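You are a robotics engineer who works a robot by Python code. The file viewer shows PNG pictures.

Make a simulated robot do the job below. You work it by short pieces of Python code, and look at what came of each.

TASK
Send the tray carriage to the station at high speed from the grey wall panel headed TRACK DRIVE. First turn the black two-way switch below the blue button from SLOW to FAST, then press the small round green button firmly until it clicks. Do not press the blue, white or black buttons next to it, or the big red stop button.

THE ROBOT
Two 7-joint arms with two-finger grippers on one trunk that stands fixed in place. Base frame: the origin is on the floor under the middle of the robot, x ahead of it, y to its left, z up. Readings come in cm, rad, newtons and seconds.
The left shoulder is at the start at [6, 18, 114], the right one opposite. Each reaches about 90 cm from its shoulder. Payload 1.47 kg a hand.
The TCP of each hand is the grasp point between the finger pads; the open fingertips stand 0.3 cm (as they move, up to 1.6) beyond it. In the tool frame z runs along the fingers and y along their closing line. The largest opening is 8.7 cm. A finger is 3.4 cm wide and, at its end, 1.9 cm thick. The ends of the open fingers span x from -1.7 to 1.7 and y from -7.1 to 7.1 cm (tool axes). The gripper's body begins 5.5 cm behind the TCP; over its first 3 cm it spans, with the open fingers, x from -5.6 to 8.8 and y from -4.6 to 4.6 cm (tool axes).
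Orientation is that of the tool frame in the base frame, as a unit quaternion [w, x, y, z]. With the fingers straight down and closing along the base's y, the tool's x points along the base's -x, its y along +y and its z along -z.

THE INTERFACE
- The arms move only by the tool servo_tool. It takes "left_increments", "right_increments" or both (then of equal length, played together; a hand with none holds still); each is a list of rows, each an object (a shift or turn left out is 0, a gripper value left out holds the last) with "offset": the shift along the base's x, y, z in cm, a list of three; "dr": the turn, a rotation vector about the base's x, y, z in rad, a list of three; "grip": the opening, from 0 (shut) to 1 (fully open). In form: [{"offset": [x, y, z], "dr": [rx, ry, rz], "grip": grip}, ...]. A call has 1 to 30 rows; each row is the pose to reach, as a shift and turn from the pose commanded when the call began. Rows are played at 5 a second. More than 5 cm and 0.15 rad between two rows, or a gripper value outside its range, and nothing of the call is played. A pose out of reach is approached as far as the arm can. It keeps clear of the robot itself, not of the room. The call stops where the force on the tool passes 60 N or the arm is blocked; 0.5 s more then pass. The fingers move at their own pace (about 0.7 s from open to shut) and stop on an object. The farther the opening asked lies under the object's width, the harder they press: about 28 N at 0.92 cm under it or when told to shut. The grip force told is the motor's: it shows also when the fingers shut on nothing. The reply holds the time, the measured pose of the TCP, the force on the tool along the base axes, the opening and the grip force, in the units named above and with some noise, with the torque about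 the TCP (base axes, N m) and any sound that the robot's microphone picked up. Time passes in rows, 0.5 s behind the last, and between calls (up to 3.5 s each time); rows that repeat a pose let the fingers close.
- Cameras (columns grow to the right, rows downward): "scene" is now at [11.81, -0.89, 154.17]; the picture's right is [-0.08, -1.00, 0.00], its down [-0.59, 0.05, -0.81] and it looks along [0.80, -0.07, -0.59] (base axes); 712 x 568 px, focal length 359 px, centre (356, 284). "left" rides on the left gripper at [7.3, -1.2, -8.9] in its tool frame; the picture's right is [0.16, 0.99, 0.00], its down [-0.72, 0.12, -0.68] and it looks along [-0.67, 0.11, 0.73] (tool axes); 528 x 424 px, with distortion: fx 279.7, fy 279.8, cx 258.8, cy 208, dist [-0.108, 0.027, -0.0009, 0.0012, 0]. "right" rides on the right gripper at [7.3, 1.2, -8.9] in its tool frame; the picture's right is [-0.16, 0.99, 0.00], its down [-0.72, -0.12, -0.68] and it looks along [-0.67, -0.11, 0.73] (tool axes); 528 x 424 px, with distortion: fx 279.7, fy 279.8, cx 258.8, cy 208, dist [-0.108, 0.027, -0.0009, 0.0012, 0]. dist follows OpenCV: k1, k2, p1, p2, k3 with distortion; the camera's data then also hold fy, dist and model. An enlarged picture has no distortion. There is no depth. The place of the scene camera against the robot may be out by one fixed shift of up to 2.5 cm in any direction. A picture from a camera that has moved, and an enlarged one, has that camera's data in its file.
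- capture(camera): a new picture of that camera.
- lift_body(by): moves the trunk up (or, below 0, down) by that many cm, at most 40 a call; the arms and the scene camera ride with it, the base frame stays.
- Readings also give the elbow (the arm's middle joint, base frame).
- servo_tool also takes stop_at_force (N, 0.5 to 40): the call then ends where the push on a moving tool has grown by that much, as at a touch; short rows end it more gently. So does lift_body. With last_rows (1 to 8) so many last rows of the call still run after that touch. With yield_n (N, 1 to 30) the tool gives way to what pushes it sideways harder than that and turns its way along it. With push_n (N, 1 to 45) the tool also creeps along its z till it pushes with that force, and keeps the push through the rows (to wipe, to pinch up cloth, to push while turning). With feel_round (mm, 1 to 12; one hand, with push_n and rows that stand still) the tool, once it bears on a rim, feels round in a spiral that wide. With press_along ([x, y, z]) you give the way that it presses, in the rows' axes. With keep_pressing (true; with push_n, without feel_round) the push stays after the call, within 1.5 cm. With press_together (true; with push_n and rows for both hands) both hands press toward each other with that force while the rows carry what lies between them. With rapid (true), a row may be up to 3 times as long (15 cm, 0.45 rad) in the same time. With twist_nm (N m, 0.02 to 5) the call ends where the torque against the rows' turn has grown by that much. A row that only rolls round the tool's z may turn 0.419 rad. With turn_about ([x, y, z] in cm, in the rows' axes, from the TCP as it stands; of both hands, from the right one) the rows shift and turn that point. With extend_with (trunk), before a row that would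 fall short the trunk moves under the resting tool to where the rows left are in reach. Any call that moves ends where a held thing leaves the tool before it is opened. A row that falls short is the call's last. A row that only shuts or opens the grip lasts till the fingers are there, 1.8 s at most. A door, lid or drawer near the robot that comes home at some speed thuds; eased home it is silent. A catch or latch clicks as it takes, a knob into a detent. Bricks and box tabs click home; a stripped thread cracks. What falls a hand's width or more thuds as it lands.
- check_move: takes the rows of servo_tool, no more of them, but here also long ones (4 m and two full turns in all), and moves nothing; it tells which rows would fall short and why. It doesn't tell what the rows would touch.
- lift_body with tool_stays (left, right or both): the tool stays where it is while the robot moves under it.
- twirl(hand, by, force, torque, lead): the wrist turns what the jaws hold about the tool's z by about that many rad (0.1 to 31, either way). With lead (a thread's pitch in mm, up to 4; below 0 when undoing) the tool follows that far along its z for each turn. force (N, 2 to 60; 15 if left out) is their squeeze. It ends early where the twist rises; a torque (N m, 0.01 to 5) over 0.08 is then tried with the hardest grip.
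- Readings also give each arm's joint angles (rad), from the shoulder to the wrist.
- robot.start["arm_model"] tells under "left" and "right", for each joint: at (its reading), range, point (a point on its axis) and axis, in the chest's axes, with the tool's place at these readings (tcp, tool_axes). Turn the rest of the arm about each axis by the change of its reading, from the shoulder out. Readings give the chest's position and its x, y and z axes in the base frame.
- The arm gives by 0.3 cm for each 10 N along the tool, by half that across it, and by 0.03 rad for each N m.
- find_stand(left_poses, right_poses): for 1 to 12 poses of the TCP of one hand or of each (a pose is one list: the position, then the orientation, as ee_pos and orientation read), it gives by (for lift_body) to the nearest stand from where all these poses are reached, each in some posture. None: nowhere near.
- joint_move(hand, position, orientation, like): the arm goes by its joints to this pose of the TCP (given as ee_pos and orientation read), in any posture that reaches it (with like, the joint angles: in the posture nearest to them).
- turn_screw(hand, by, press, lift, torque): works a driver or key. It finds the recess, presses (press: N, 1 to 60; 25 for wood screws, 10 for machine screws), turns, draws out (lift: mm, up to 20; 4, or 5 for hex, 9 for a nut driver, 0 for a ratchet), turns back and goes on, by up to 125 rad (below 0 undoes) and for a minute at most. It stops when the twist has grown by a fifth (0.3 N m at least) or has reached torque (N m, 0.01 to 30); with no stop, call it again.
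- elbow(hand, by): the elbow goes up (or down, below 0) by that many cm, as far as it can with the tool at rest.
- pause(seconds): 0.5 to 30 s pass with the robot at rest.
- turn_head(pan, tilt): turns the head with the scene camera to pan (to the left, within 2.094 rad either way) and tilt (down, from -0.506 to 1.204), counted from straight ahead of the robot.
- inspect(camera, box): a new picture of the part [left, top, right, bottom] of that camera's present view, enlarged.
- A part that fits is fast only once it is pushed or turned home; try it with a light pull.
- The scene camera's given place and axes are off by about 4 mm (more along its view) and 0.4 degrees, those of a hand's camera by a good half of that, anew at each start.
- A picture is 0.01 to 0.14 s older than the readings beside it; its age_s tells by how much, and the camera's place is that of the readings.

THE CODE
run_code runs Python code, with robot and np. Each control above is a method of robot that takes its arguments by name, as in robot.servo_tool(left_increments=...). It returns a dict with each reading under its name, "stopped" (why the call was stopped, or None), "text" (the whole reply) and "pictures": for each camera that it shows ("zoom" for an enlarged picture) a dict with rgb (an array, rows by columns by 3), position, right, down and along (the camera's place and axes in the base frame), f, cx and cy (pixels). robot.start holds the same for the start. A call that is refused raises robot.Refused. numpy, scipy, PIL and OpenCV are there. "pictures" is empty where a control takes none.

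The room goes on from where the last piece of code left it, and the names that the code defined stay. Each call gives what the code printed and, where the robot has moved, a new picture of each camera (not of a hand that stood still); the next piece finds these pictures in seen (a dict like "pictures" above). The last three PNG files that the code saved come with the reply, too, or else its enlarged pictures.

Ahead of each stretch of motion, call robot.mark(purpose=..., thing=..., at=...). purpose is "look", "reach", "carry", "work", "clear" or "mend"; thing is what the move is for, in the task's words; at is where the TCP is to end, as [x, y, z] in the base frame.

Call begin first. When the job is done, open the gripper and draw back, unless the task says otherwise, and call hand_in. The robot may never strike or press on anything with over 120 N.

Request:
begin()

```text
The code runs in /workdir/runs/start0.
t: 0.0
left_ee_pos: [41.14, 21.88, 145.68]
left_orientation: [0.0, -0.001, 1.0, 0.001]
left_wrist_force: [0.1, 0.1, 0.0]
left_wrist_torque: [0.05, 0.02, -0.04]
left_grip_width: 8.68
left_finger_force: 0.0
left_joint angles: [-0.307, 0.077, 0.077, 1.206, -0.36, 1.97, 0.262]
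left_elbow: [12.03, 28.18, 148.4]
right_ee_pos: [37.93, -10.0, 147.05]
right_orientation: [0.0, -0.002, 1.0, 0.0]
right_wrist_force: [0.0, 0.1, -0.3]
right_wrist_torque: [0.04, -0.02, 0.02]
right_grip_width: 8.69
right_finger_force: 0.1
right_joint angles: [-1.11, 0.161, -0.538, 1.213, -0.23, 1.974, 0.499]
right_elbow: [11.71, -23.44, 149.89]
trunk travel left (down, up): [-14.0, 9.0]
chest position: [2.94, -0.06, 113.99]
chest axes: [[1.0, 0.0004, 0.0], [-0.0004, 1.0, 0.0], [0.0, 0.0, 1.0]]
head pan, tilt: [-0.084, 0.634]
at 0 s; pictures: scene, right, left
```

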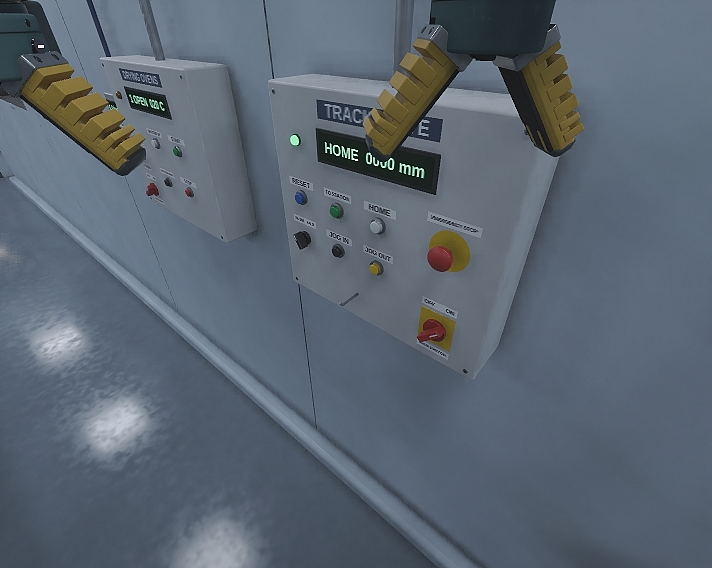

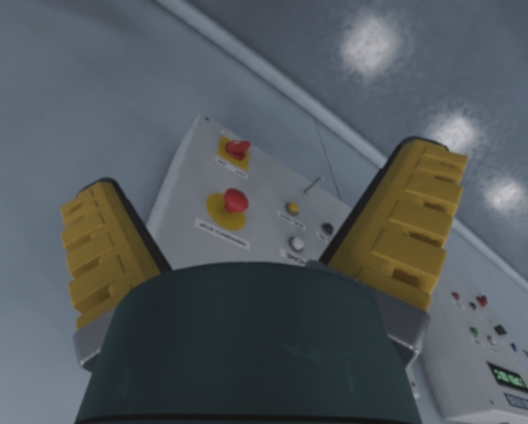

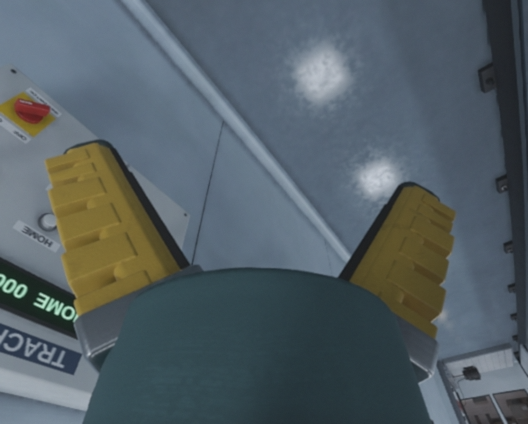

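```python
import json
S=robot.start
print(S.keys())
for k,v in S['pictures'].items():
    print(k,{a:(b if a!='rgb' else b.shape) for a,b in v.items()})
print(S['arm_model'])
z1=robot.inspect(camera='scene',box=[280,165,410,285])
z2=robot.inspect(camera='scene',box=[280,205,340,265])
z3=robot.inspect(camera='scene',box=[255,60,575,390])
print(z1['text'])
print({a:(b if a!='rgb' else b.shape) for a,b in z1['pictures']['zoom'].items()})
```

```text
dict_keys(['stopped', 'text', 't', 'left_ee_pos', 'left_orientation', 'left_wrist_force', 'left_wrist_torque', 'left_grip_width', 'left_finger_force', 'left_joint angles', 'left_elbow', 'right_ee_pos', 'right_orientation', 'right_wrist_force', 'right_wrist_torque', 'right_grip_width', 'right_finger_force', 'right_joint angles', 'right_elbow', 'trunk travel left (down, up)', 'chest position', 'chest axes', 'head pan, tilt', 'pictures', 'arm_model'])
scene {'position': array([ 11.81,  -0.89, 154.17]), 'right': array([-0.0826, -0.9966,  0.    ]), 'down': array([-0.5899,  0.0489, -0.806 ]), 'along': array([ 0.8032, -0.0665, -0.592 ]), 'f': 359.3, 'cx': 356.0, 'cy': 284.0, 'age_s': 0.067, 'rgb': (568, 712, 3)}
right {'position': array([ 30.63,  -8.98, 156.02]), 'right': array([ 1.568e-01,  9.876e-01, -4.000e-04]), 'down': array([ 0.7232, -0.1145,  0.681 ]), 'along': array([ 0.6726, -0.1071, -0.7323]), 'f': 279.7, 'cx': 258.8, 'cy': 208.0, 'fy': 279.8, 'dist': array([-0.108 ,  0.027 , -0.0009,  0.0012,  0.    ]), 'model': 'radial', 'age_s': 0.071, 'rgb': (424, 528, 3)}
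left {'position': array([ 33.65,  20.64, 154.51]), 'right': array([-0.158 ,  0.9874,  0.0015]), 'down': array([0.7241, 0.1149, 0.68  ]), 'along': array([ 0.6714,  0.1085, -0.7331]), 'f': 279.7, 'cx': 258.8, 'cy': 208.0, 'fy': 279.8, 'dist': array([-0.108 ,  0.027 , -0.0009,  0.0012,  0.    ]), 'model': 'radial', 'age_s': 0.086, 'rgb': (424, 528, 3)}
{'left': {'at': [-0.307, 0.07645, 0.07662, 1.20655, -0.35884, 1.97065, 0.2618], 'range': [[-2.25147, 2.25147], [-1.46608, 2.05949], [-2.56563, 2.56563], [0.03491, 2.56563], [-2.86234, 2.86234], [-2.00713, 2.00713], [-3.00197, 3.00197]], 'point': [[3.0, 12.29, -15.56], [3.0, 17.97, 0.0], [3.8, 21.47, 10.32], [9.12, 28.21, 34.59], [17.71, 27.28, 42.02], [38.04, 21.84, 50.91], [38.04, 21.84, 43.91]], 'axis': [[0.0, 0.3429, 0.9394], [0.3021, 0.8955, -0.3269], [-0.0728, -0.3202, -0.9446], [0.3739, 0.8692, -0.3235], [-0.8899, 0.2379, -0.3893], [0.2583, 0.9661, -0.0001], [-0.0001, 0.0001, 1.0]], 'slides': [False, False, False, False, False, False, False], 'tcp': [38.04, 21.84, 31.67], 'tool_axes': [[-1.0, -0.0005, -0.0001], [-0.0005, 1.0, -0.0001], [0.0001, -0.0001, -1.0]]}, 'right': {'at': [-1.10985, 0.16005, -0.53704, 1.21265, -0.23038, 1.97344, 0.49882], 'range': [[-2.25147, 2.25147], [-1.46608, 2.05949], [-2.56563, 2.56563], [0.03491, 2.56563], [-2.86234, 2.86234], [-2.00713, 2.00713], [-3.00197, 3.00197]], 'point': [[3.0, -12.29, -15.56], [3.0, -17.97, 0.0], [3.77, -20.2, 10.66], [8.72, -23.36, 35.74], [16.55, -20.06, 43.32], [34.99, -10.0, 52.29], [35.0, -10.0, 45.29]], 'axis': [[0.0, 0.3429, -0.9394], [-0.8956, 0.4179, 0.1525], [0.0709, -0.2044, 0.9763], [-0.5449, 0.8119, 0.2096], [0.8073, 0.4405, 0.3927], [-0.4788, 0.8779, -0.0005], [0.001, -0.0001, -1.0]], 'slides': [False, False, False, False, False, False, False], 'tcp':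 [35.01, -10.0, 33.05], 'tool_axes': [[-1.0, -0.0005, -0.001], [-0.0005, 1.0, -0.0001], [0.001, -0.0001, -1.0]]}}
4.73 times; it has an f, cx and cy of its own
{'position': array([ 11.81,  -0.89, 154.17]), 'right': array([-0.0826, -0.9966,  0.    ]), 'down': array([-0.5899,  0.0489, -0.806 ]), 'along': array([ 0.8032, -0.0665, -0.592 ]), 'f': 1700.8, 'cx': 408.1, 'cy': 563.3, 'age_s': 0.067, 'rgb': (568, 712, 3)}
at 0 s; pictures: 002_zoom.png, 003_zoom.png, 004_zoom.png
```

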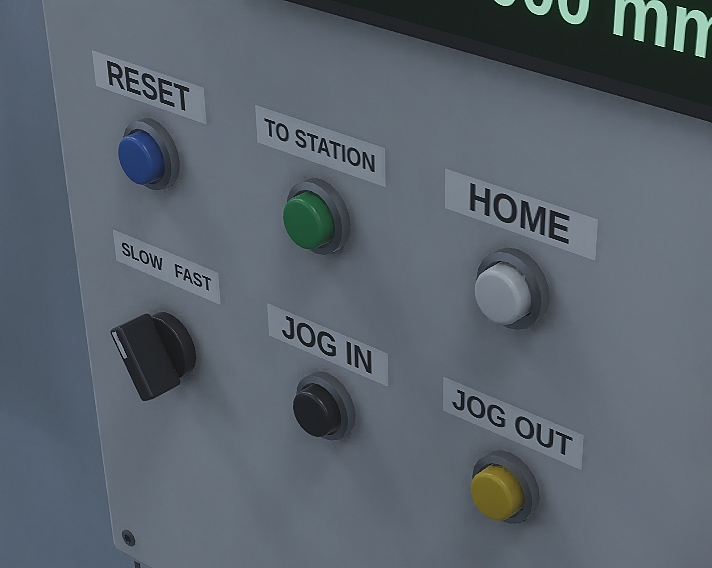

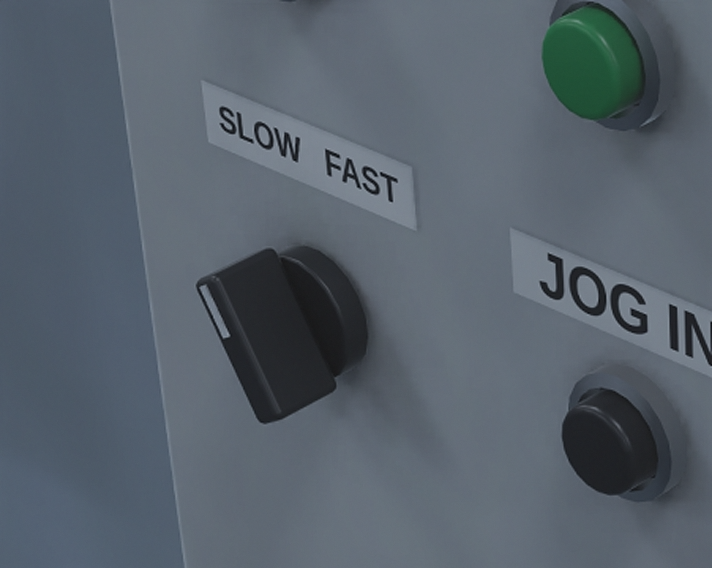

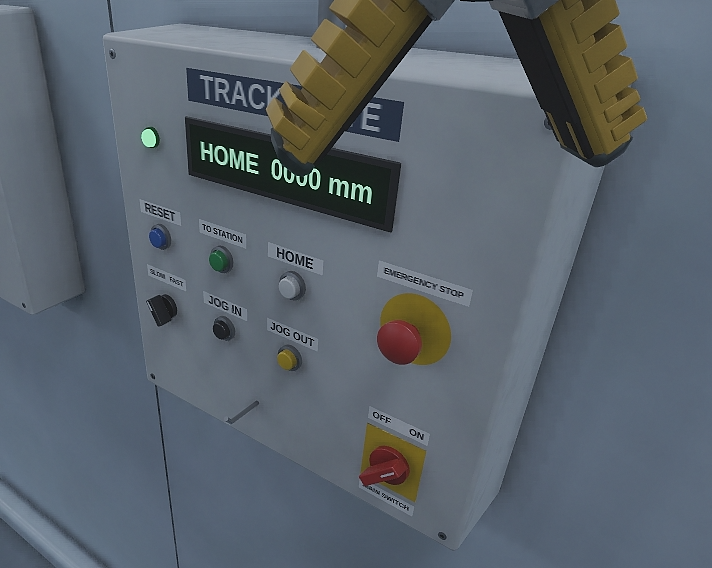

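```python
r1=robot.inspect(camera='right',box=[180,100,350,270])
l1=robot.inspect(camera='left',box=[0,50,200,270])
r2=robot.inspect(camera='right',box=[270,170,350,260])
for z in (r1,l1,r2): print({a:(b if a!='rgb' else b.shape) for a,b in z['pictures']['zoom'].items()})
```

```text
{'position': array([ 30.63,  -8.98, 156.02]), 'right': array([ 1.568e-01,  9.876e-01, -4.000e-04]), 'down': array([ 0.7232, -0.1145,  0.681 ]), 'along': array([ 0.6726, -0.1071, -0.7323]), 'f': 684.3, 'cx': 248.5, 'cy': 270.7, 'age_s': 0.071, 'rgb': (425, 528, 3)}
{'position': array([ 33.65,  20.64, 154.51]), 'right': array([-0.158 ,  0.9874,  0.0015]), 'down': array([0.7241, 0.1149, 0.68  ]), 'along': array([ 0.6714,  0.1085, -0.7331]), 'f': 487.8, 'cx': 529.9, 'cy': 305.8, 'age_s': 0.086, 'rgb': (425, 528, 3)}
{'position': array([ 30.63,  -8.98, 156.02]), 'right': array([ 1.568e-01,  9.876e-01, -4.000e-04]), 'down': array([ 0.7232, -0.1145,  0.681 ]), 'along': array([ 0.6726, -0.1071, -0.7323]), 'f': 1302.6, 'cx': 22.5, 'cy': 179.0, 'age_s': 0.071, 'rgb': (425, 528, 3)}
at 0 s; pictures: 005_zoom.png, 006_zoom.png, 007_zoom.png
```

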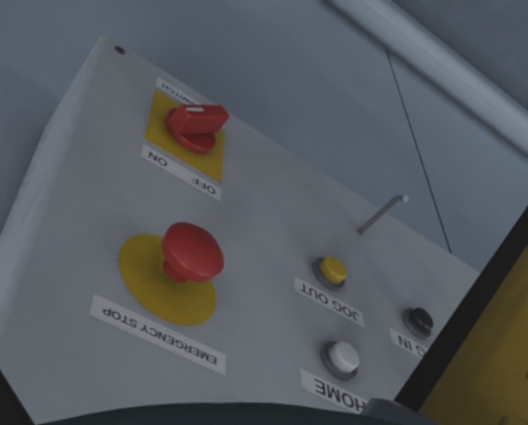

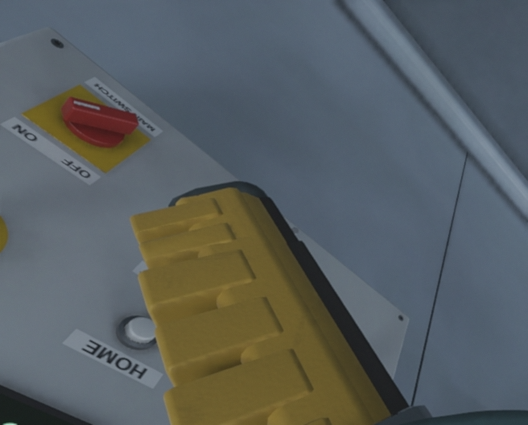

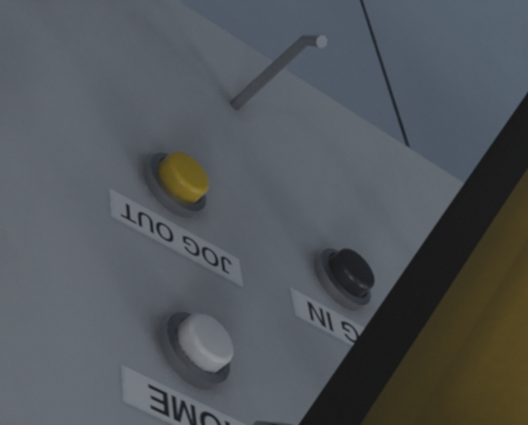

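```python
P=lambda z:z['pictures']['zoom']
Z1,Z2,Z3,R1,L1,R2=map(P,(z1,z2,z3,r1,l1,r2))
def ray(p,uv):
    if 'dist' in p:
        import cv2
        K=np.array([[p['f'],0,p['cx']],[0,p['fy'],p['cy']],[0,0,1]])
        x,y=cv2.undistortPoints(np.array([[uv]],float),K,np.array(p['dist']))[0,0]
    else:
        x=(uv[0]-p['cx'])/p['f'];y=(uv[1]-p['cy'])/p['f']
    d=p['along']+x*p['right']+y*p['down']
    return np.array(p['position'],float),d/np.linalg.norm(d)
def tri(obs):
    A=np.zeros((3,3));b=np.zeros(3);rs=[ray(*o) for o in obs]
    for o,d in rs:
        M=np.eye(3)-np.outer(d,d);A+=M;b+=M@o
    X=np.linalg.solve(A,b)
    return X,[round(float(np.linalg.norm(np.cross(X-o,d))),2) for o,d in rs]
def proj(p,X):
    v=np.array(X)-p['position'];z=v@p['along']
    return np.array([p['cx']+p['f']*(v@p['right'])/z,p['cy']+p['f']*(v@p['down'])/z])
F={'screwBR':[(Z3,(442,536)),(R1,(119.5,49.5)),(L1,(57,43))],
'screwBL':[(Z1,(128,538)),(L1,(401,318))],
'homeBR':[(Z1,(596,260)),(R2,(122,365)),(L1,(76,329))],
'homeTR':[(Z1,(598,220)),(R2,(123,402)),(L1,(63,343))],
'homeTL':[(Z1,(445,169)),(L1,(153,388))],
'homeBL':[(Z1,(445,208)),(L1,(163,375))],
'joTL':[(Z1,(443,377)),(R2,(243,287))],
'joTR':[(Z1,(584,433)),(R2,(110,215))],
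'joBR':[(Z1,(582,469)),(R2,(110,189))],
'joBL':[(Z1,(443,411)),(R2,(240,260))],
'esTL':[(Z3,(379,261)),(R1,(225,375))],
'esTR':[(Z3,(472,290)),(R1,(90,314))],
'onTL':[(Z3,(369,406)),(R1,(220,200)),(L1,(90,184))],
'onTR':[(Z3,(431,432)),(R1,(141,156)),(L1,(2,124))],
}
X={}
for k,o in F.items():
    X[k],e=tri(o);print(k,X[k].round(2),e, tri(o[1:])[0].round(2) if len(o)==3 else '', tri(o[1:])[1] if len(o)==3 else '')
pts=np.array(list(X.values()));c=pts.mean(0);u,s,vt=np.linalg.svd(pts-c);print(c,vt[2],s)
print(tri([(Z1,(500,295)),(R2,(210,340)),(L1,(143,329))]))
```

```text
screwBR [ 54.86 -24.45 100.37] [0.73, 0.54, 0.32] [ 54.73 -23.96 100.49] [0.22, 0.22]
screwBL [91.87  8.64 97.71] [0.21, 0.21]  
homeBR [ 67.68 -11.75 126.31] [0.65, 0.53, 0.21] [ 67.32 -11.21 126.61] [0.13, 0.13]
homeTR [ 67.77 -11.78 127.84] [0.6, 0.49, 0.18] [ 67.44 -11.28 128.11] [0.1, 0.1]
homeTL [ 74.17  -7.48 127.17] [0.07, 0.07]  
homeBL [ 74.35  -7.53 125.48] [0.04, 0.04]  
joTL [ 69.99  -6.71 120.63] [0.45, 0.45]  
joTR [ 65.08 -11.5  120.77] [0.41, 0.41]  
joBR [ 65.3  -11.5  119.07] [0.48, 0.48]  
joBL [ 70.03  -6.69 119.08] [0.5, 0.5]  
esTL [ 61.58 -15.7  130.75] [0.43, 0.43]  
esTR [ 55.69 -22.01 130.55] [0.38, 0.38]  
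onTL [ 62.54 -16.74 113.09] [0.67, 0.49, 0.25] [ 62.36 -16.27 113.23] [0.16, 0.16]
onTR [ 57.63 -21.84 113.08] [0.82, 0.53, 0.33] [ 57.51 -21.34 113.07] [0.13, 0.13]
[ 67.03987624 -11.92989128 119.42054864] [ 0.66608973 -0.74504946  0.03501092] [46.9611453  35.10825811  4.53848051]
(array([ 69.45425979,  -8.47315031, 124.10469045]), [0.69, 0.54, 0.23])
at 0 s; pictures: none, as the robot has not moved
```

```python
from scipy.optimize import least_squares
from scipy.spatial.transform import Rotation as Rot
def camname(p):
    for k,v in S['pictures'].items():
        if np.allclose(v['position'],p['position'],atol=0.3): return k
names=list(F)
def adj(p,sh,rv):
    R=Rot.from_rotvec(rv).as_matrix();q=dict(p)
    q['position']=p['position']+sh
    for a in('right','down','along'):q[a]=R@p[a]
    return q
def unpack(x):
    cams={k:(x[6*i:6*i+3],x[6*i+3:6*i+6]) for i,k in enumerate(('scene','right','left'))}
    return cams,x[18],x[19],x[20:].reshape(-1,2)
def res(x):
    cams,th,d,uv=unpack(x)
    n=np.array([np.cos(th),np.sin(th),0]);u=np.array([np.sin(th),-np.cos(th),0])
    r=[]
    for k,(a,b) in zip(names,uv):
        Xp=n*d+u*a+np.array([0,0,b])
        for p,px in F[k]:
            r+=list((proj(adj(p,*cams[camname(p)]),Xp)-px)/1.0)
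    for k,(sh,rv) in cams.items():
        r+=list(sh/(1.3 if k=='scene' else 0.2));r+=list(rv/(0.006 if k=='scene' else 0.0035))
    D=dict(zip(names,uv))
    for a,b in [('screwBR','screwBL'),('homeBR','homeBL'),('homeTR','homeTL'),('joTL','joTR'),('joBL','joBR'),('esTL','esTR'),('onTL','onTR')]:
        r.append((D[a][1]-D[b][1])/0.03)
    return np.array(r)
th0=-0.8
x0=np.r_[np.zeros(18),th0,55,np.array([[X[k]@np.array([np.sin(th0),-np.cos(th0),0]),X[k][2]] for k in names]).ravel()]
sol=least_squares(res,x0);cams,th,d,uv=unpack(sol.x)
print(sol.cost,cams,np.degrees(th),d);print(dict(zip(names,uv.round(2))))
n=np.array([np.cos(th),np.sin(th),0]);u=np.array([np.sin(th),-np.cos(th),0]);up=np.array([0,0,1.])
def onplane(p,px,h=0):
    o,dd=ray(adj(p,*cams[camname(p)]),px);t=(d-h-o@n)/(dd@n);Xp=o+t*dd
    return Xp.round(2),np.round([Xp@u,Xp[2]],2)
for k,(p,px) in {'green ring':(Z1,(319,216)),'blue ring':(Z1,(151,154)),'white ring':(Z1,(514,289)),'blk ring':(Z1,(325,405)),'yel ring':(Z1,(506,487)),'sfTL':(Z2,(202,80)),'sfTR':(Z2,(413,167)),'sfBR':(Z2,(416,230)),'sfBL':(Z2,(208,142)),'tsTL':(Z1,(255,105)),'tsBR':(Z1,(386,187)),'TL':(Z3,(104,35)),'BL':(Z3,(148,380)),'BR':(Z3,(455,550)),'peg':(Z3,(257,403))}.items():
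    print(k,onplane(p,px))
```

```text
13.062677017153552 {'scene': (array([-0.47294644,  1.05971222,  0.46196533]), array([ 0.00759564, -0.00049993, -0.0027334 ])), 'right': (array([ 0.11718961, -0.02155723, -0.04247764]), array([-0.00056971, -0.00232635, -0.00029632])), 'left': (array([-0.10599659, -0.00352388,  0.03154345]), array([-0.00289605,  0.00280753,  0.00038501]))} -45.134682606193074 55.42102506428318
{'screwBR': array([-21.82, 100.92]), 'screwBL': array([-68.95, 100.93]), 'homeBR': array([-39.7 , 126.72]), 'homeTR': array([-39.69, 128.3 ]), 'homeTL': array([-46.79, 128.3 ]), 'homeBL': array([-46.79, 126.72]), 'joTL': array([-46.81, 119.19]), 'joTR': array([-39.69, 119.2 ]), 'joBR': array([-39.74, 117.58]), 'joBL': array([-46.86, 117.57]), 'esTL': array([-33.61, 130.08]), 'esTR': array([-24.56, 130.08]), 'onTL': array([-32.62, 113.55]), 'onTR': array([-25.62, 113.55])}
green ring (array([ 77.06,  -1.5 , 124.39]), array([-53.56, 124.39]))
blue ring (array([ 84.3 ,   5.71, 124.4 ]), array([-63.78, 124.4 ]))
white ring (array([ 69.83,  -8.7 , 124.34]), array([-43.36, 124.34]))
blk ring (array([ 77.14,  -1.42, 115.2 ]), array([-53.67, 115.2 ]))
yel ring (array([ 69.88,  -8.64, 115.14]), array([-43.44, 115.14]))
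sfTL (array([ 86.62,   8.02, 119.76]), array([-67.05, 119.76]))
sfTR (array([ 81.59,   3.02, 119.74]), array([-59.96, 119.74]))
sfBR (array([ 81.64,   3.07, 118.13]), array([-60.03, 118.13]))
sfBL (array([ 86.66,   8.06, 118.13]), array([-67.1 , 118.13]))
tsTL (array([ 79.45,   0.89, 128.35]), array([-56.94, 128.35]))
tsBR (array([ 74.41,  -4.13, 126.72]), array([-49.82, 126.72]))
TL (array([ 88.51,   9.9 , 145.74]), array([-69.71, 145.74]))
BL (array([88.82, 10.21, 99.72]), array([-70.16,  99.72]))
BR (array([ 53.35, -25.1 ,  99.74]), array([-20.11,  99.74]))
peg (array([ 73.43,  -5.1 , 106.08]), array([-48.45, 106.08]))
at 0 s; pictures: none, as the robot has not moved
```

```python
for h in (0,0.5,0.8,1,2,2.5,2.8,3,3.3,3.6):
    print(h,'ctr',onplane(Z2,(235,351),h)[1],'marktop',onplane(Z2,(202,286),h)[1],'markbot',onplane(Z2,(226,338),h)[1],'bot',onplane(Z2,(268,421),h)[1], 'green',onplane(Z2,(584,66),h)[1])
from PIL import Image
im=Image.fromarray(Z2['rgb']).crop((170,220,400,450)).resize((920,920),Image.BICUBIC)
a=np.clip((np.array(im)/255.)**0.6*1.4*255,0,255).astype('uint8');Image.fromarray(a).save('k.png')
```

```text
0 ctr [-67.02 112.43] marktop [-68.01 113.92] markbot [-67.32 112.7 ] bot [-66.06 110.77] green [-54.42 123.85]
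0.5 ctr [-66.41 112.87] marktop [-67.38 114.35] markbot [-66.69 113.14] bot [-65.45 111.23] green [-53.94 124.17]
0.8 ctr [-66.03 113.14] marktop [-67.   114.61] markbot [-66.32 113.4 ] bot [-65.08 111.51] green [-53.65 124.36]
1 ctr [-65.79 113.32] marktop [-66.75 114.78] markbot [-66.07 113.58] bot [-64.84 111.69] green [-53.45 124.49]
2 ctr [-64.55 114.21] marktop [-65.49 115.64] markbot [-64.83 114.46] bot [-63.62 112.62] green [-52.48 125.14]
2.5 ctr [-63.93 114.65] marktop [-64.86 116.06] markbot [-64.2 114.9] bot [-63.01 113.08] green [-51.99 125.47]
2.8 ctr [-63.56 114.92] marktop [-64.48 116.32] markbot [-63.83 115.17] bot [-62.65 113.35] green [-51.7  125.66]
3 ctr [-63.31 115.09] marktop [-64.23 116.49] markbot [-63.58 115.34] bot [-62.4  113.54] green [-51.5  125.79]
3.3 ctr [-62.94 115.36] marktop [-63.85 116.75] markbot [-63.21 115.61] bot [-62.04 113.82] green [-51.21 125.98]
3.6 ctr [-62.57 115.63] marktop [-63.47 117.01] markbot [-62.84 115.87] bot [-61.67 114.09] green [-50.92 126.18]
at 0 s; pictures: k.png
```

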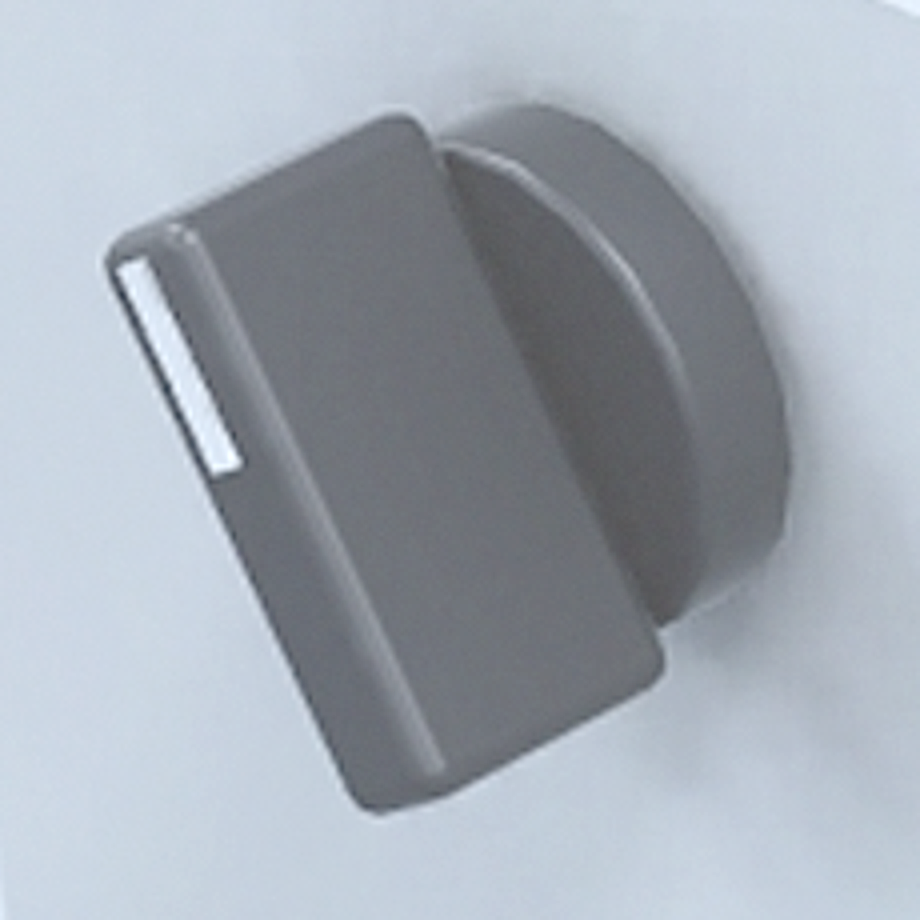

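```python
def pp(a,z,h): return n*(d-h)+u*a+up*z
def Rq(q): return Rot.from_quat([q[1],q[2],q[3],q[0]])
def qR(R): x,y,z,w=R.as_quat(); return [w,x,y,z]
def Rtool(roll):
    R0=Rot.from_matrix(np.c_[-up,np.cross(n,-up),n])
    return Rot.from_rotvec(n*np.radians(roll))*R0
def row(p0,R0,p,R,g=None):
    r={'offset':[float(v) for v in np.array(p)-p0],'dr':[float(v) for v in (R*R0.inv()).as_rotvec()]}
    if g is not None:r['grip']=float(g)
    return r
def path(p0,R0,p1,R1,N,g0=None,g1=None,ease=True):
    rv=(R1*R0.inv()).as_rotvec();rows=[]
    v=np.ones(N)
    if ease:
        v=np.minimum(1,np.minimum(np.arange(1,N+1),np.arange(N,0,-1))/3.)
    for s in np.cumsum(v)/v.sum():
        rows.append(row(p0,R0,p0+s*(p1-p0),Rot.from_rotvec(rv*s)*R0,None if g1 is None else g0+s*(g1-g0)))
    return rows
p0=np.array(S['left_ee_pos']);R0=Rq(S['left_orientation'])
pre=pp(-63.5,115.1,10);print(pre,(Rtool(-30)*R0.inv()).magnitude())
rows=path(p0,R0,pre,Rtool(-30),20,1,0.55)
print(robot.check_move(left_increments=rows)['text'])
rows2=rows+[row(p0,R0,pp(-63.5,115.1,2.8),Rtool(-30)),row(p0,R0,pp(-63.5,115.1,2.8),Rtool(35)),row(p0,R0,pp(-63.5,115.1,7),Rtool(30)),row(p0,R0,pp(-53.5,124.4,6),Rtool(0)),row(p0,R0,pp(-53.5,124.4,1.5),Rtool(0))]
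print(robot.check_move(left_increments=rows2))
```

```text
[ 77.04863284  12.60268601 115.1       ] 1.5896113235007923
every row is in reach
{'stopped': None, 'text': 'every row is in reach', 'every row is in reach': '', 'pictures': {}}
at 0 s; pictures: scene
```

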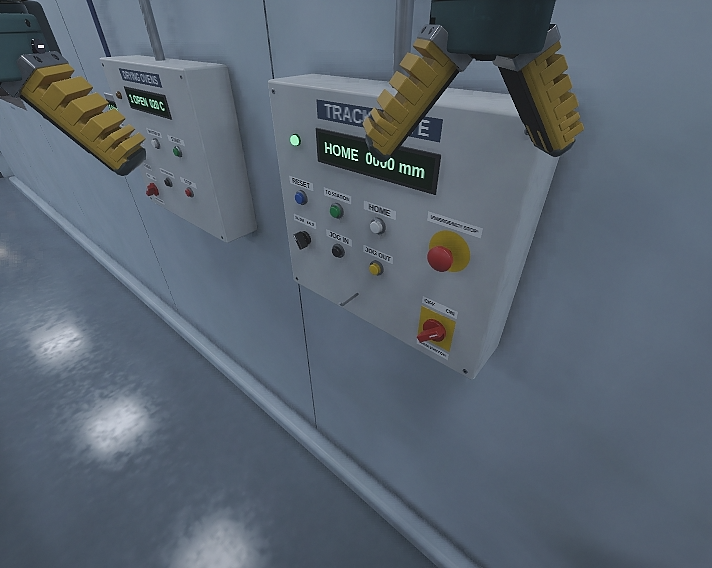

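```python
robot.mark(purpose='reach',thing='black two-way switch',at=[float(v) for v in pre])
a=robot.servo_tool(left_increments=rows)
print(a['text'])
```

```text
t: 4.8
left_ee_pos: [76.98, 12.64, 115.05]
left_orientation: [0.561, 0.092, 0.701, -0.431]
left_wrist_force: [0.1, -0.4, 0.2]
left_wrist_torque: [-0.05, -0.01, -0.02]
left_grip_width: 4.9
left_finger_force: 4.5
left_joint angles: [0.532, 0.935, 0.672, 1.422, 1.466, 0.534, -2.019]
left_elbow: [33.86, 37.38, 127.13]
right_ee_pos: [37.95, -9.99, 147.04]
right_orientation: [0.0, -0.002, 1.0, 0.0]
right_wrist_force: [0.2, -0.7, -0.1]
right_wrist_torque: [0.02, -0.01, -0.03]
right_grip_width: 8.69
right_finger_force: 0.0
right_joint angles: [-1.11, 0.161, -0.536, 1.213, -0.23, 1.974, 0.499]
right_elbow: [11.65, -23.21, 149.76]
left joints allow a turn about the tool's z of: [2.967, -4.887]
trunk travel left (down, up): [-14.0, 9.0]
chest position: [2.95, -0.05, 113.99]
chest axes: [[1.0, 0.0, -0.0001], [0.0, 1.0, -0.0001], [0.0001, 0.0001, 1.0]]
head pan, tilt: [-0.084, 0.634]
at 5 s; pictures: scene, left
```

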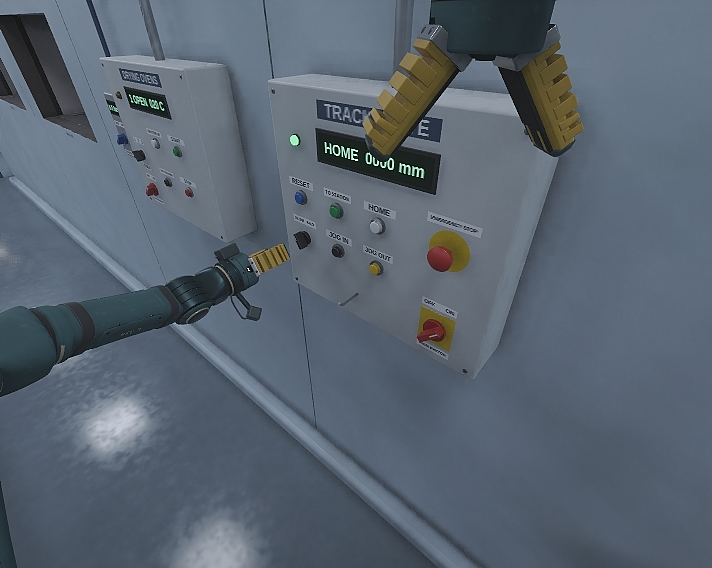

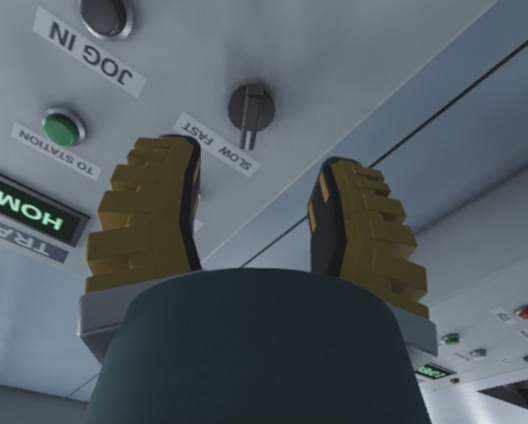

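```python
L2=P(robot.inspect(camera='left',box=[160,70,300,185]))
L3=P(robot.inspect(camera='left',box=[0,0,200,190]))
Z4=P(robot.inspect(camera='scene',box=[235,205,335,290]))
for z in (L2,L3,Z4): print({a:(b if a!='rgb' else b.shape) for a,b in z.items()})
Image.fromarray(L2['rgb']).resize((1056,850),Image.BICUBIC).save('a.png')
Image.fromarray(L3['rgb']).resize((1056,850),Image.BICUBIC).save('b.png')
Image.fromarray(Z4['rgb']).save('c.png')
```

```text
{'position': array([ 67.24,  15.49, 109.26]), 'right': array([ 0.5499,  0.5471, -0.6311]), 'down': array([-0.1535,  0.8089,  0.5676]), 'along': array([ 0.821 , -0.2152,  0.5288]), 'f': 987.7, 'cx': 371.0, 'cy': 506.3, 'age_s': 0.08, 'rgb': (425, 528, 3)}
{'position': array([ 67.24,  15.49, 109.26]), 'right': array([ 0.5499,  0.5471, -0.6311]), 'down': array([-0.1535,  0.8089,  0.5676]), 'along': array([ 0.821 , -0.2152,  0.5288]), 'f': 554.5, 'cx': 602.3, 'cy': 460.7, 'age_s': 0.08, 'rgb': (425, 528, 3)}
{'position': array([ 11.83,  -0.89, 154.16]), 'right': array([-8.300e-02, -9.966e-01,  1.000e-04]), 'down': array([-0.59  ,  0.0491, -0.8059]), 'along': array([ 0.8031, -0.0669, -0.5921]), 'f': 2401.1, 'cx': 830.4, 'cy': 527.9, 'age_s': 0.094, 'rgb': (568, 712, 3)}
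at 5 s; pictures: a.png, b.png, c.png
```

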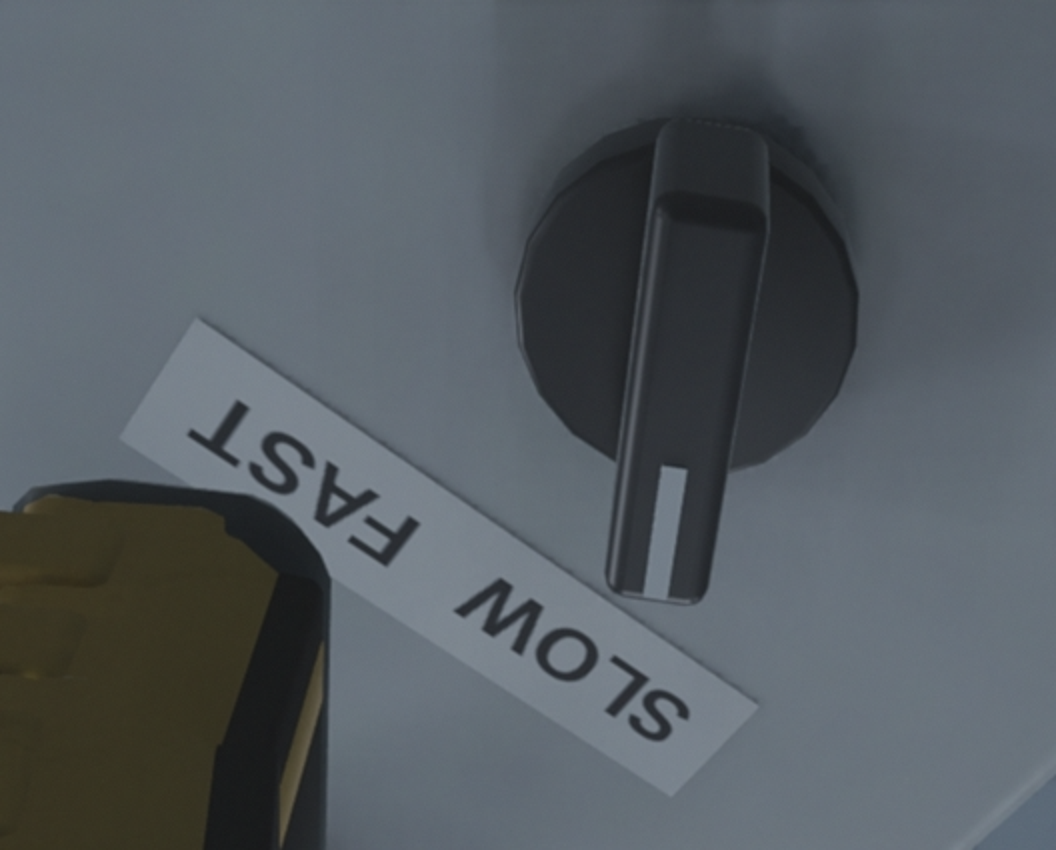

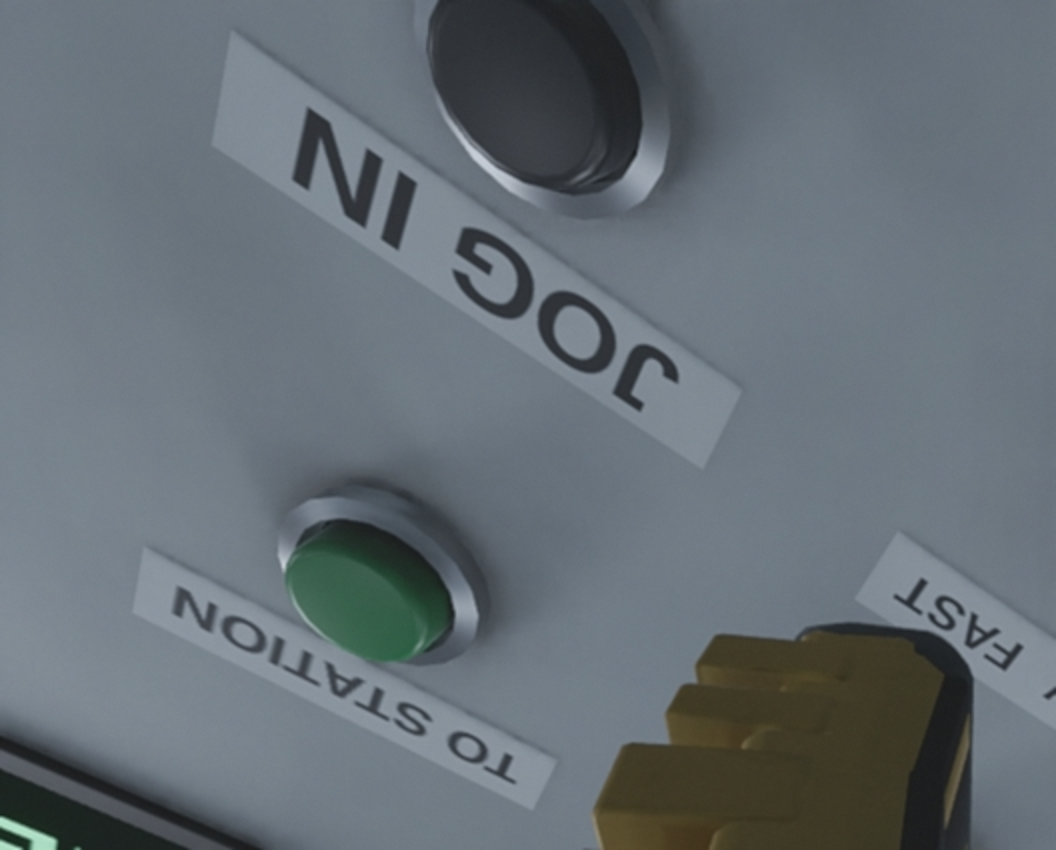

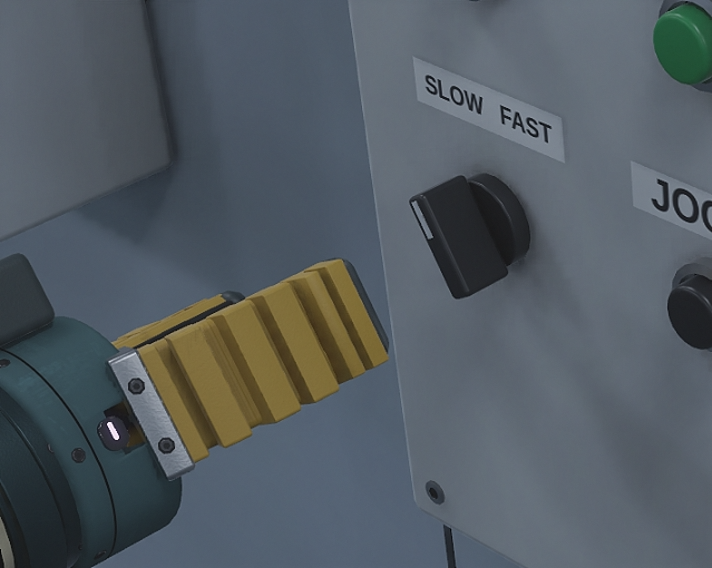

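```python
H=lambda x,y:(x/2,y/2)
F.update({'sfTL':[(Z2,(202,80)),(L2,H(673,797))],'sfTR':[(Z2,(413,167)),(L2,H(119,438))],'sfBR':[(Z2,(416,230)),(L2,H(197,317))],'sfBL':[(Z2,(208,142)),(L2,H(760,705))],
'tsTL':[(Z1,(255,105)),(L3,H(534,810))],'tsTR':[(Z1,(385,148)),(L3,H(132,611))],'tsBR':[(Z1,(386,187)),(L3,H(144,546))],'tsBL':[(Z1,(257,142)),(L3,H(558,761))],
'jiTL':[(Z1,(267,303)),(L3,H(704,469))],'jiTR':[(Z1,(388,352)),(L3,H(212,146))],'jiBR':[(Z1,(388,387)),(L3,H(232,29))],'jiBL':[(Z1,(269,336)),(L3,H(743,390))]})
names=list(F)
CP={k:v['position'] for k,v in S['pictures'].items()};CP['left2']=L2['position']
def camname(p):
    for k,v in CP.items():
        if np.allclose(v,p['position'],atol=0.3): return k
def unpack(x):
    cams={k:(x[6*i:6*i+3],x[6*i+3:6*i+6]) for i,k in enumerate(CP)}
    return cams,x[24],x[25],x[26:].reshape(-1,2)
def res(x):
    cams,th,d,uv=unpack(x)
    n=np.array([np.cos(th),np.sin(th),0]);u=np.array([np.sin(th),-np.cos(th),0])
    r=[]
    for k,(a,b) in zip(names,uv):
        Xp=n*d+u*a+np.array([0,0,b])
        for p,px in F[k]:
            r+=list((proj(adj(p,*cams[camname(p)]),Xp)-px)/1.0)
    for k,(sh,rv) in cams.items():
        r+=list(sh/(1.3 if k=='scene' else 0.15));r+=list(rv/(0.006 if k=='scene' else 0.0035))
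    D=dict(zip(names,uv))
    for k in D:
        if k.endswith('L') and k[:-1]+'R' in D: r.append((D[k][1]-D[k[:-1]+'R'][1])/0.03)
    return np.array(r)
x0=np.r_[np.zeros(24),th,d,np.array([[tri(F[k])[0]@u,tri(F[k])[0][2]] for k in names]).ravel()]
sol=least_squares(res,x0);cams,th,d,uv=unpack(sol.x)
n=np.array([np.cos(th),np.sin(th),0]);u=np.array([np.sin(th),-np.cos(th),0])
print(sol.cost,cams,np.degrees(th),d);print(dict(zip(names,uv.round(2))))
A=lambda p:adj(p,*cams[camname(p)])
uzh=lambda X:np.round([X@u,X[2],d-X@n],2)
for k,o in {'marktop':[(Z2,(202.5,285.5)),(L2,H(655,596))],'markbot':[(Z2,(227,337.5)),(L2,H(674,467))],'green':[(Z2,(583,67)),(L3,H(358,607))]}.items():
    Xp,e=tri([(A(p),px) for p,px in o]);print(k,Xp.round(2),uzh(Xp),e)
for h in (0.6,0.8,1.0):
    print(h,[onplane(L2,H(*px),h)[1] for px in ((515,298),(858,325),(570,432),(770,461),(560,200),(820,208))])
for h in (2.6,2.8,3.0):
    print(h,[onplane(L2,H(*px),h)[1] for px in ((655,200),(768,212),(606,585),(708,595))])
print('tcp',uzh(np.array(a['left_ee_pos'])))
```

```text
18.633141567687 {'scene': (array([-0.27264504,  1.08620603,  0.48563686]), array([ 0.0058407 , -0.0014551 , -0.00060716])), 'right': (array([0.09821476, 0.09930351, 0.01215288]), array([-0.00062354, -0.00286966,  0.0020927 ])), 'left': (array([-0.096213  , -0.08554034,  0.05151947]), array([-0.00502754,  0.00277939, -0.00055941])), 'left2': (array([ 0.00162819, -0.02822494, -0.07013792]), array([ 9.98750432e-04,  8.93788163e-05, -2.02114974e-03]))} -45.00644060783237 55.00764018178655
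{'screwBR': array([-21.75, 101.76]), 'screwBL': array([-68.2 , 101.76]), 'homeBR': array([-39.41, 127.17]), 'homeTR': array([-39.41, 128.74]), 'homeTL': array([-46.42, 128.74]), 'homeBL': array([-46.41, 127.17]), 'joTL': array([-46.43, 119.75]), 'joTR': array([-39.39, 119.77]), 'joBR': array([-39.44, 118.16]), 'joBL': array([-46.47, 118.15]), 'esTL': array([-33.4 , 130.49]), 'esTR': array([-24.47, 130.49]), 'onTL': array([-32.41, 114.19]), 'onTR': array([-25.51, 114.19]), 'sfTL': array([-66.41, 120.3 ]), 'sfTR': array([-59.4, 120.3]), 'sfBR': array([-59.42, 118.71]), 'sfBL': array([-66.41, 118.71]), 'tsTL': array([-56.43, 128.78]), 'tsTR': array([-49.42, 128.77]), 'tsBR': array([-49.42, 127.18]), 'tsBL': array([-56.43, 127.19]), 'jiTL': array([-56.42, 119.79]), 'jiTR': array([-49.44, 119.8 ]), 'jiBR': array([-49.45, 118.17]), 'jiBL': array([-56.42, 118.18])}
marktop [ 81.98   8.15 116.96] [-63.74 116.96   2.81] [0.02, 0.02]
markbot [ 81.51   7.7  115.85] [-63.09 115.85   2.82] [0.01, 0.01]
green [ 75.51  -0.7  125.04] [-52.91 125.04   1.12] [0.02, 0.02]
0.6 [array([-61.56, 116.38]), array([-64.18, 114.58]), array([-62.73, 117.13]), array([-64.42, 116.14]), array([-61.37, 115.39]), array([-63.21, 113.98])]
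0.8 [array([-61.53, 116.3 ]), array([-64.12, 114.51]), array([-62.68, 117.04]), array([-64.35, 116.07]), array([-61.34, 115.32]), array([-63.15, 113.93])]
1.0 [array([-61.5 , 116.21]), array([-64.05, 114.45]), array([-62.63, 116.95]), array([-64.29, 115.99]), array([-61.3 , 115.25]), array([-63.1 , 113.87])]
2.6 [array([-61.63, 114.22]), array([-62.38, 113.73]), array([-63.38, 117.24]), array([-64.16, 116.74])]
2.8 [array([-61.59, 114.15]), array([-62.33, 113.67]), array([-63.31, 117.14]), array([-64.09, 116.64])]
3.0 [array([-61.55, 114.09]), array([-62.28, 113.61]), array([-63.25, 117.04]), array([-64.01, 116.55])]
tcp [-63.38 115.05   9.52]
at 5 s; pictures: none, as the robot has not moved
```

```python
def cur(a): return np.array(a['left_ee_pos']),Rq(a['left_orientation'])
def show(a):
    print('\n'.join(l for l in a['text'].split('\n') if not l.startswith(('right','chest','head','trunk'))))
    p,R=cur(a);print('uzh',uzh(p),'rot',np.degrees((R*Rtool(0).inv()).as_rotvec()@np.c_[u,up,n]).round(1))
p0,R0=cur(a);G=pp(-62.87,115.42,2.7)
robot.mark(purpose='reach',thing='black two-way switch',at=[float(v) for v in G])
rows=[]
for s,lat,g in ((0.12,0.3,0.53),(0.33,0.7,0.48),(0.56,1,0.43),(0.76,1,0.38),(0.91,1,0.34),(1,1,0.3)):
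    D=G-p0;dn=n*(D@n)
    rows.append(row(p0,R0,p0+dn*s+(D-dn)*lat,Rtool(-30),g))
a=robot.servo_tool(left_increments=rows,stop_at_force=6)
show(a)
if not a['stopped']:
    a=robot.servo_tool(left_increments=[{'grip':0.0}]);show(a)
robot.inspect(camera='scene',box=[255,205,335,275]);robot.inspect(camera='left',box=[170,90,350,235])
```

```text
t: 8.0
left_ee_pos: [81.52, 7.31, 115.52]
left_orientation: [0.559, 0.094, 0.701, -0.433]
left_wrist_force: [-0.8, 0.1, 0.2]
left_wrist_torque: [-0.03, -0.02, 0.02]
left_grip_width: 2.79
left_finger_force: 4.3
left_joint angles: [0.361, 1.045, 0.623, 1.199, 1.393, 0.489, -1.899]
left_elbow: [38.02, 32.4, 125.43]
left joints allow a turn about the tool's z of: [2.793, -4.887]
uzh [-62.82 115.52   2.54] rot [ -0.1  -0.4 -30.1]
t: 8.8
left_ee_pos: [81.4, 7.48, 115.54]
left_orientation: [0.56, 0.094, 0.701, -0.432]
left_wrist_force: [-0.5, 4.2, -0.2]
left_mean force: [-0.41, 1.99, -0.03]
left_wrist_torque: [-0.04, -0.1, 0.11]
left_grip_width: 0.25
left_finger_force: 28.6
left_joint angles: [0.363, 1.045, 0.623, 1.201, 1.393, 0.489, -1.899]
left_elbow: [37.61, 32.44, 125.68]
left joints allow a turn about the tool's z of: [2.793, -4.887]
uzh [-62.85 115.54   2.75] rot [ -0.1  -0.3 -30. ]
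at 9 s; pictures: scene, left, 018_zoom.png, 019_zoom.png
```

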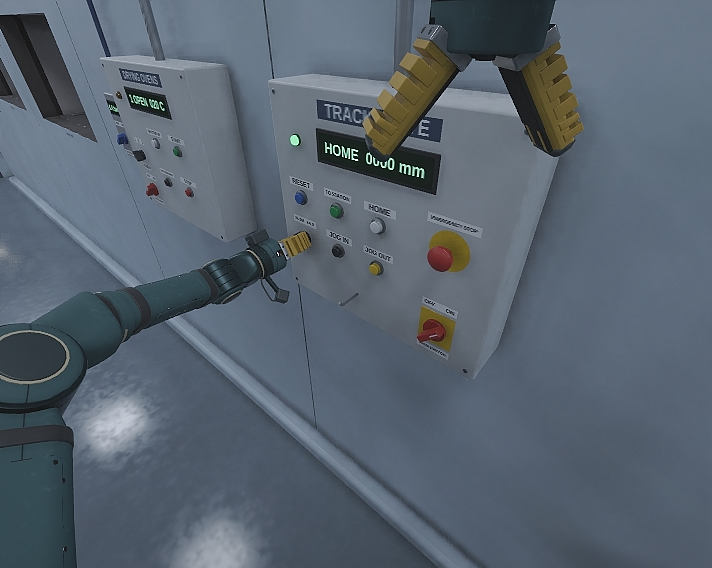

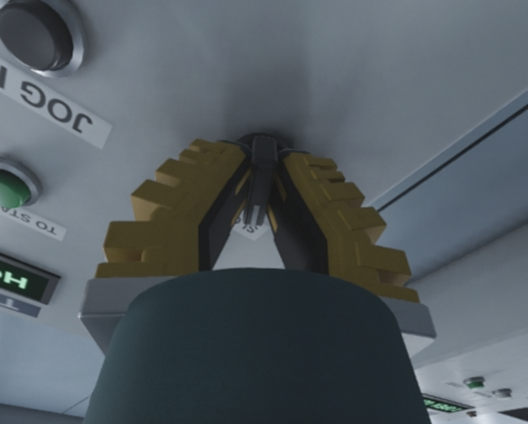

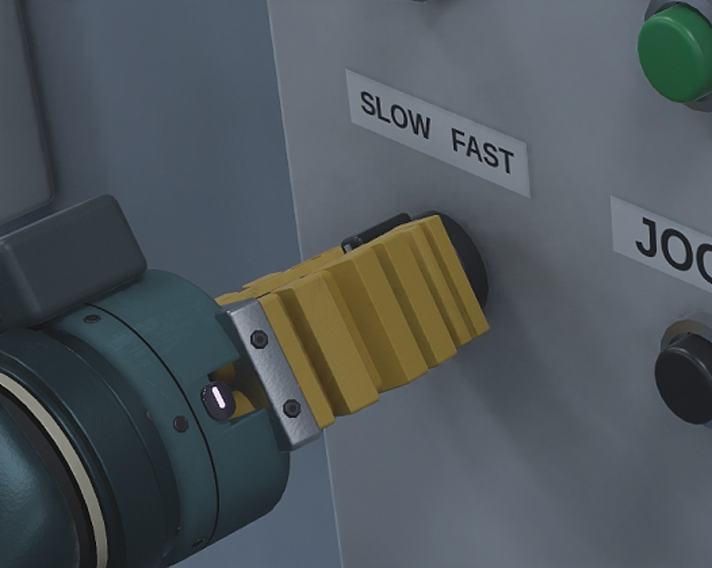

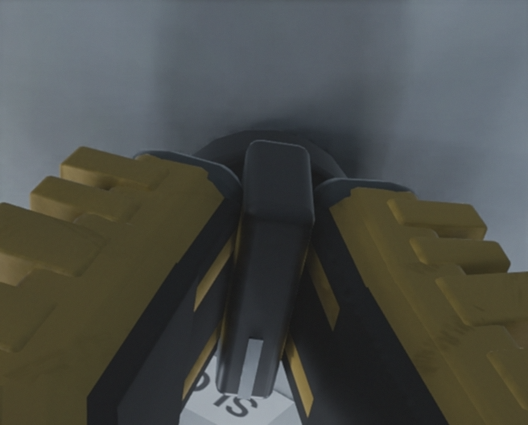

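```python
robot.mark(purpose='work',thing='black two-way switch',at=[float(v) for v in G])
rows=[{'dr':[float(v) for v in n*np.radians(t)]} for t in (4,10,17,24,31,38,45,51,56,60)]
a=robot.servo_tool(left_increments=rows,twist_nm=0.7);show(a)
robot.inspect(camera='scene',box=[255,205,335,275]);robot.inspect(camera='left',box=[170,90,350,235])
```

```text
t: 11.1
left_ee_pos: [81.45, 7.56, 115.4]
left_orientation: [0.698, 0.434, 0.562, -0.092]
left_wrist_force: [2.4, 3.4, -0.4]
left_wrist_torque: [-0.04, 0.1, 0.01]
left_grip_width: 0.0
left_finger_force: 29.1
left_joint angles: [0.403, 1.068, 0.709, 1.201, 1.3, 0.438, -2.916]
left_elbow: [37.86, 33.47, 124.62]
left joints allow a turn about the tool's z of: [1.745, -5.934]
heard: click
uzh [-62.95 115.4    2.77] rot [-0.4 -0.3 30.2]
at 11 s; pictures: scene, left, 022_zoom.png, 023_zoom.png
```

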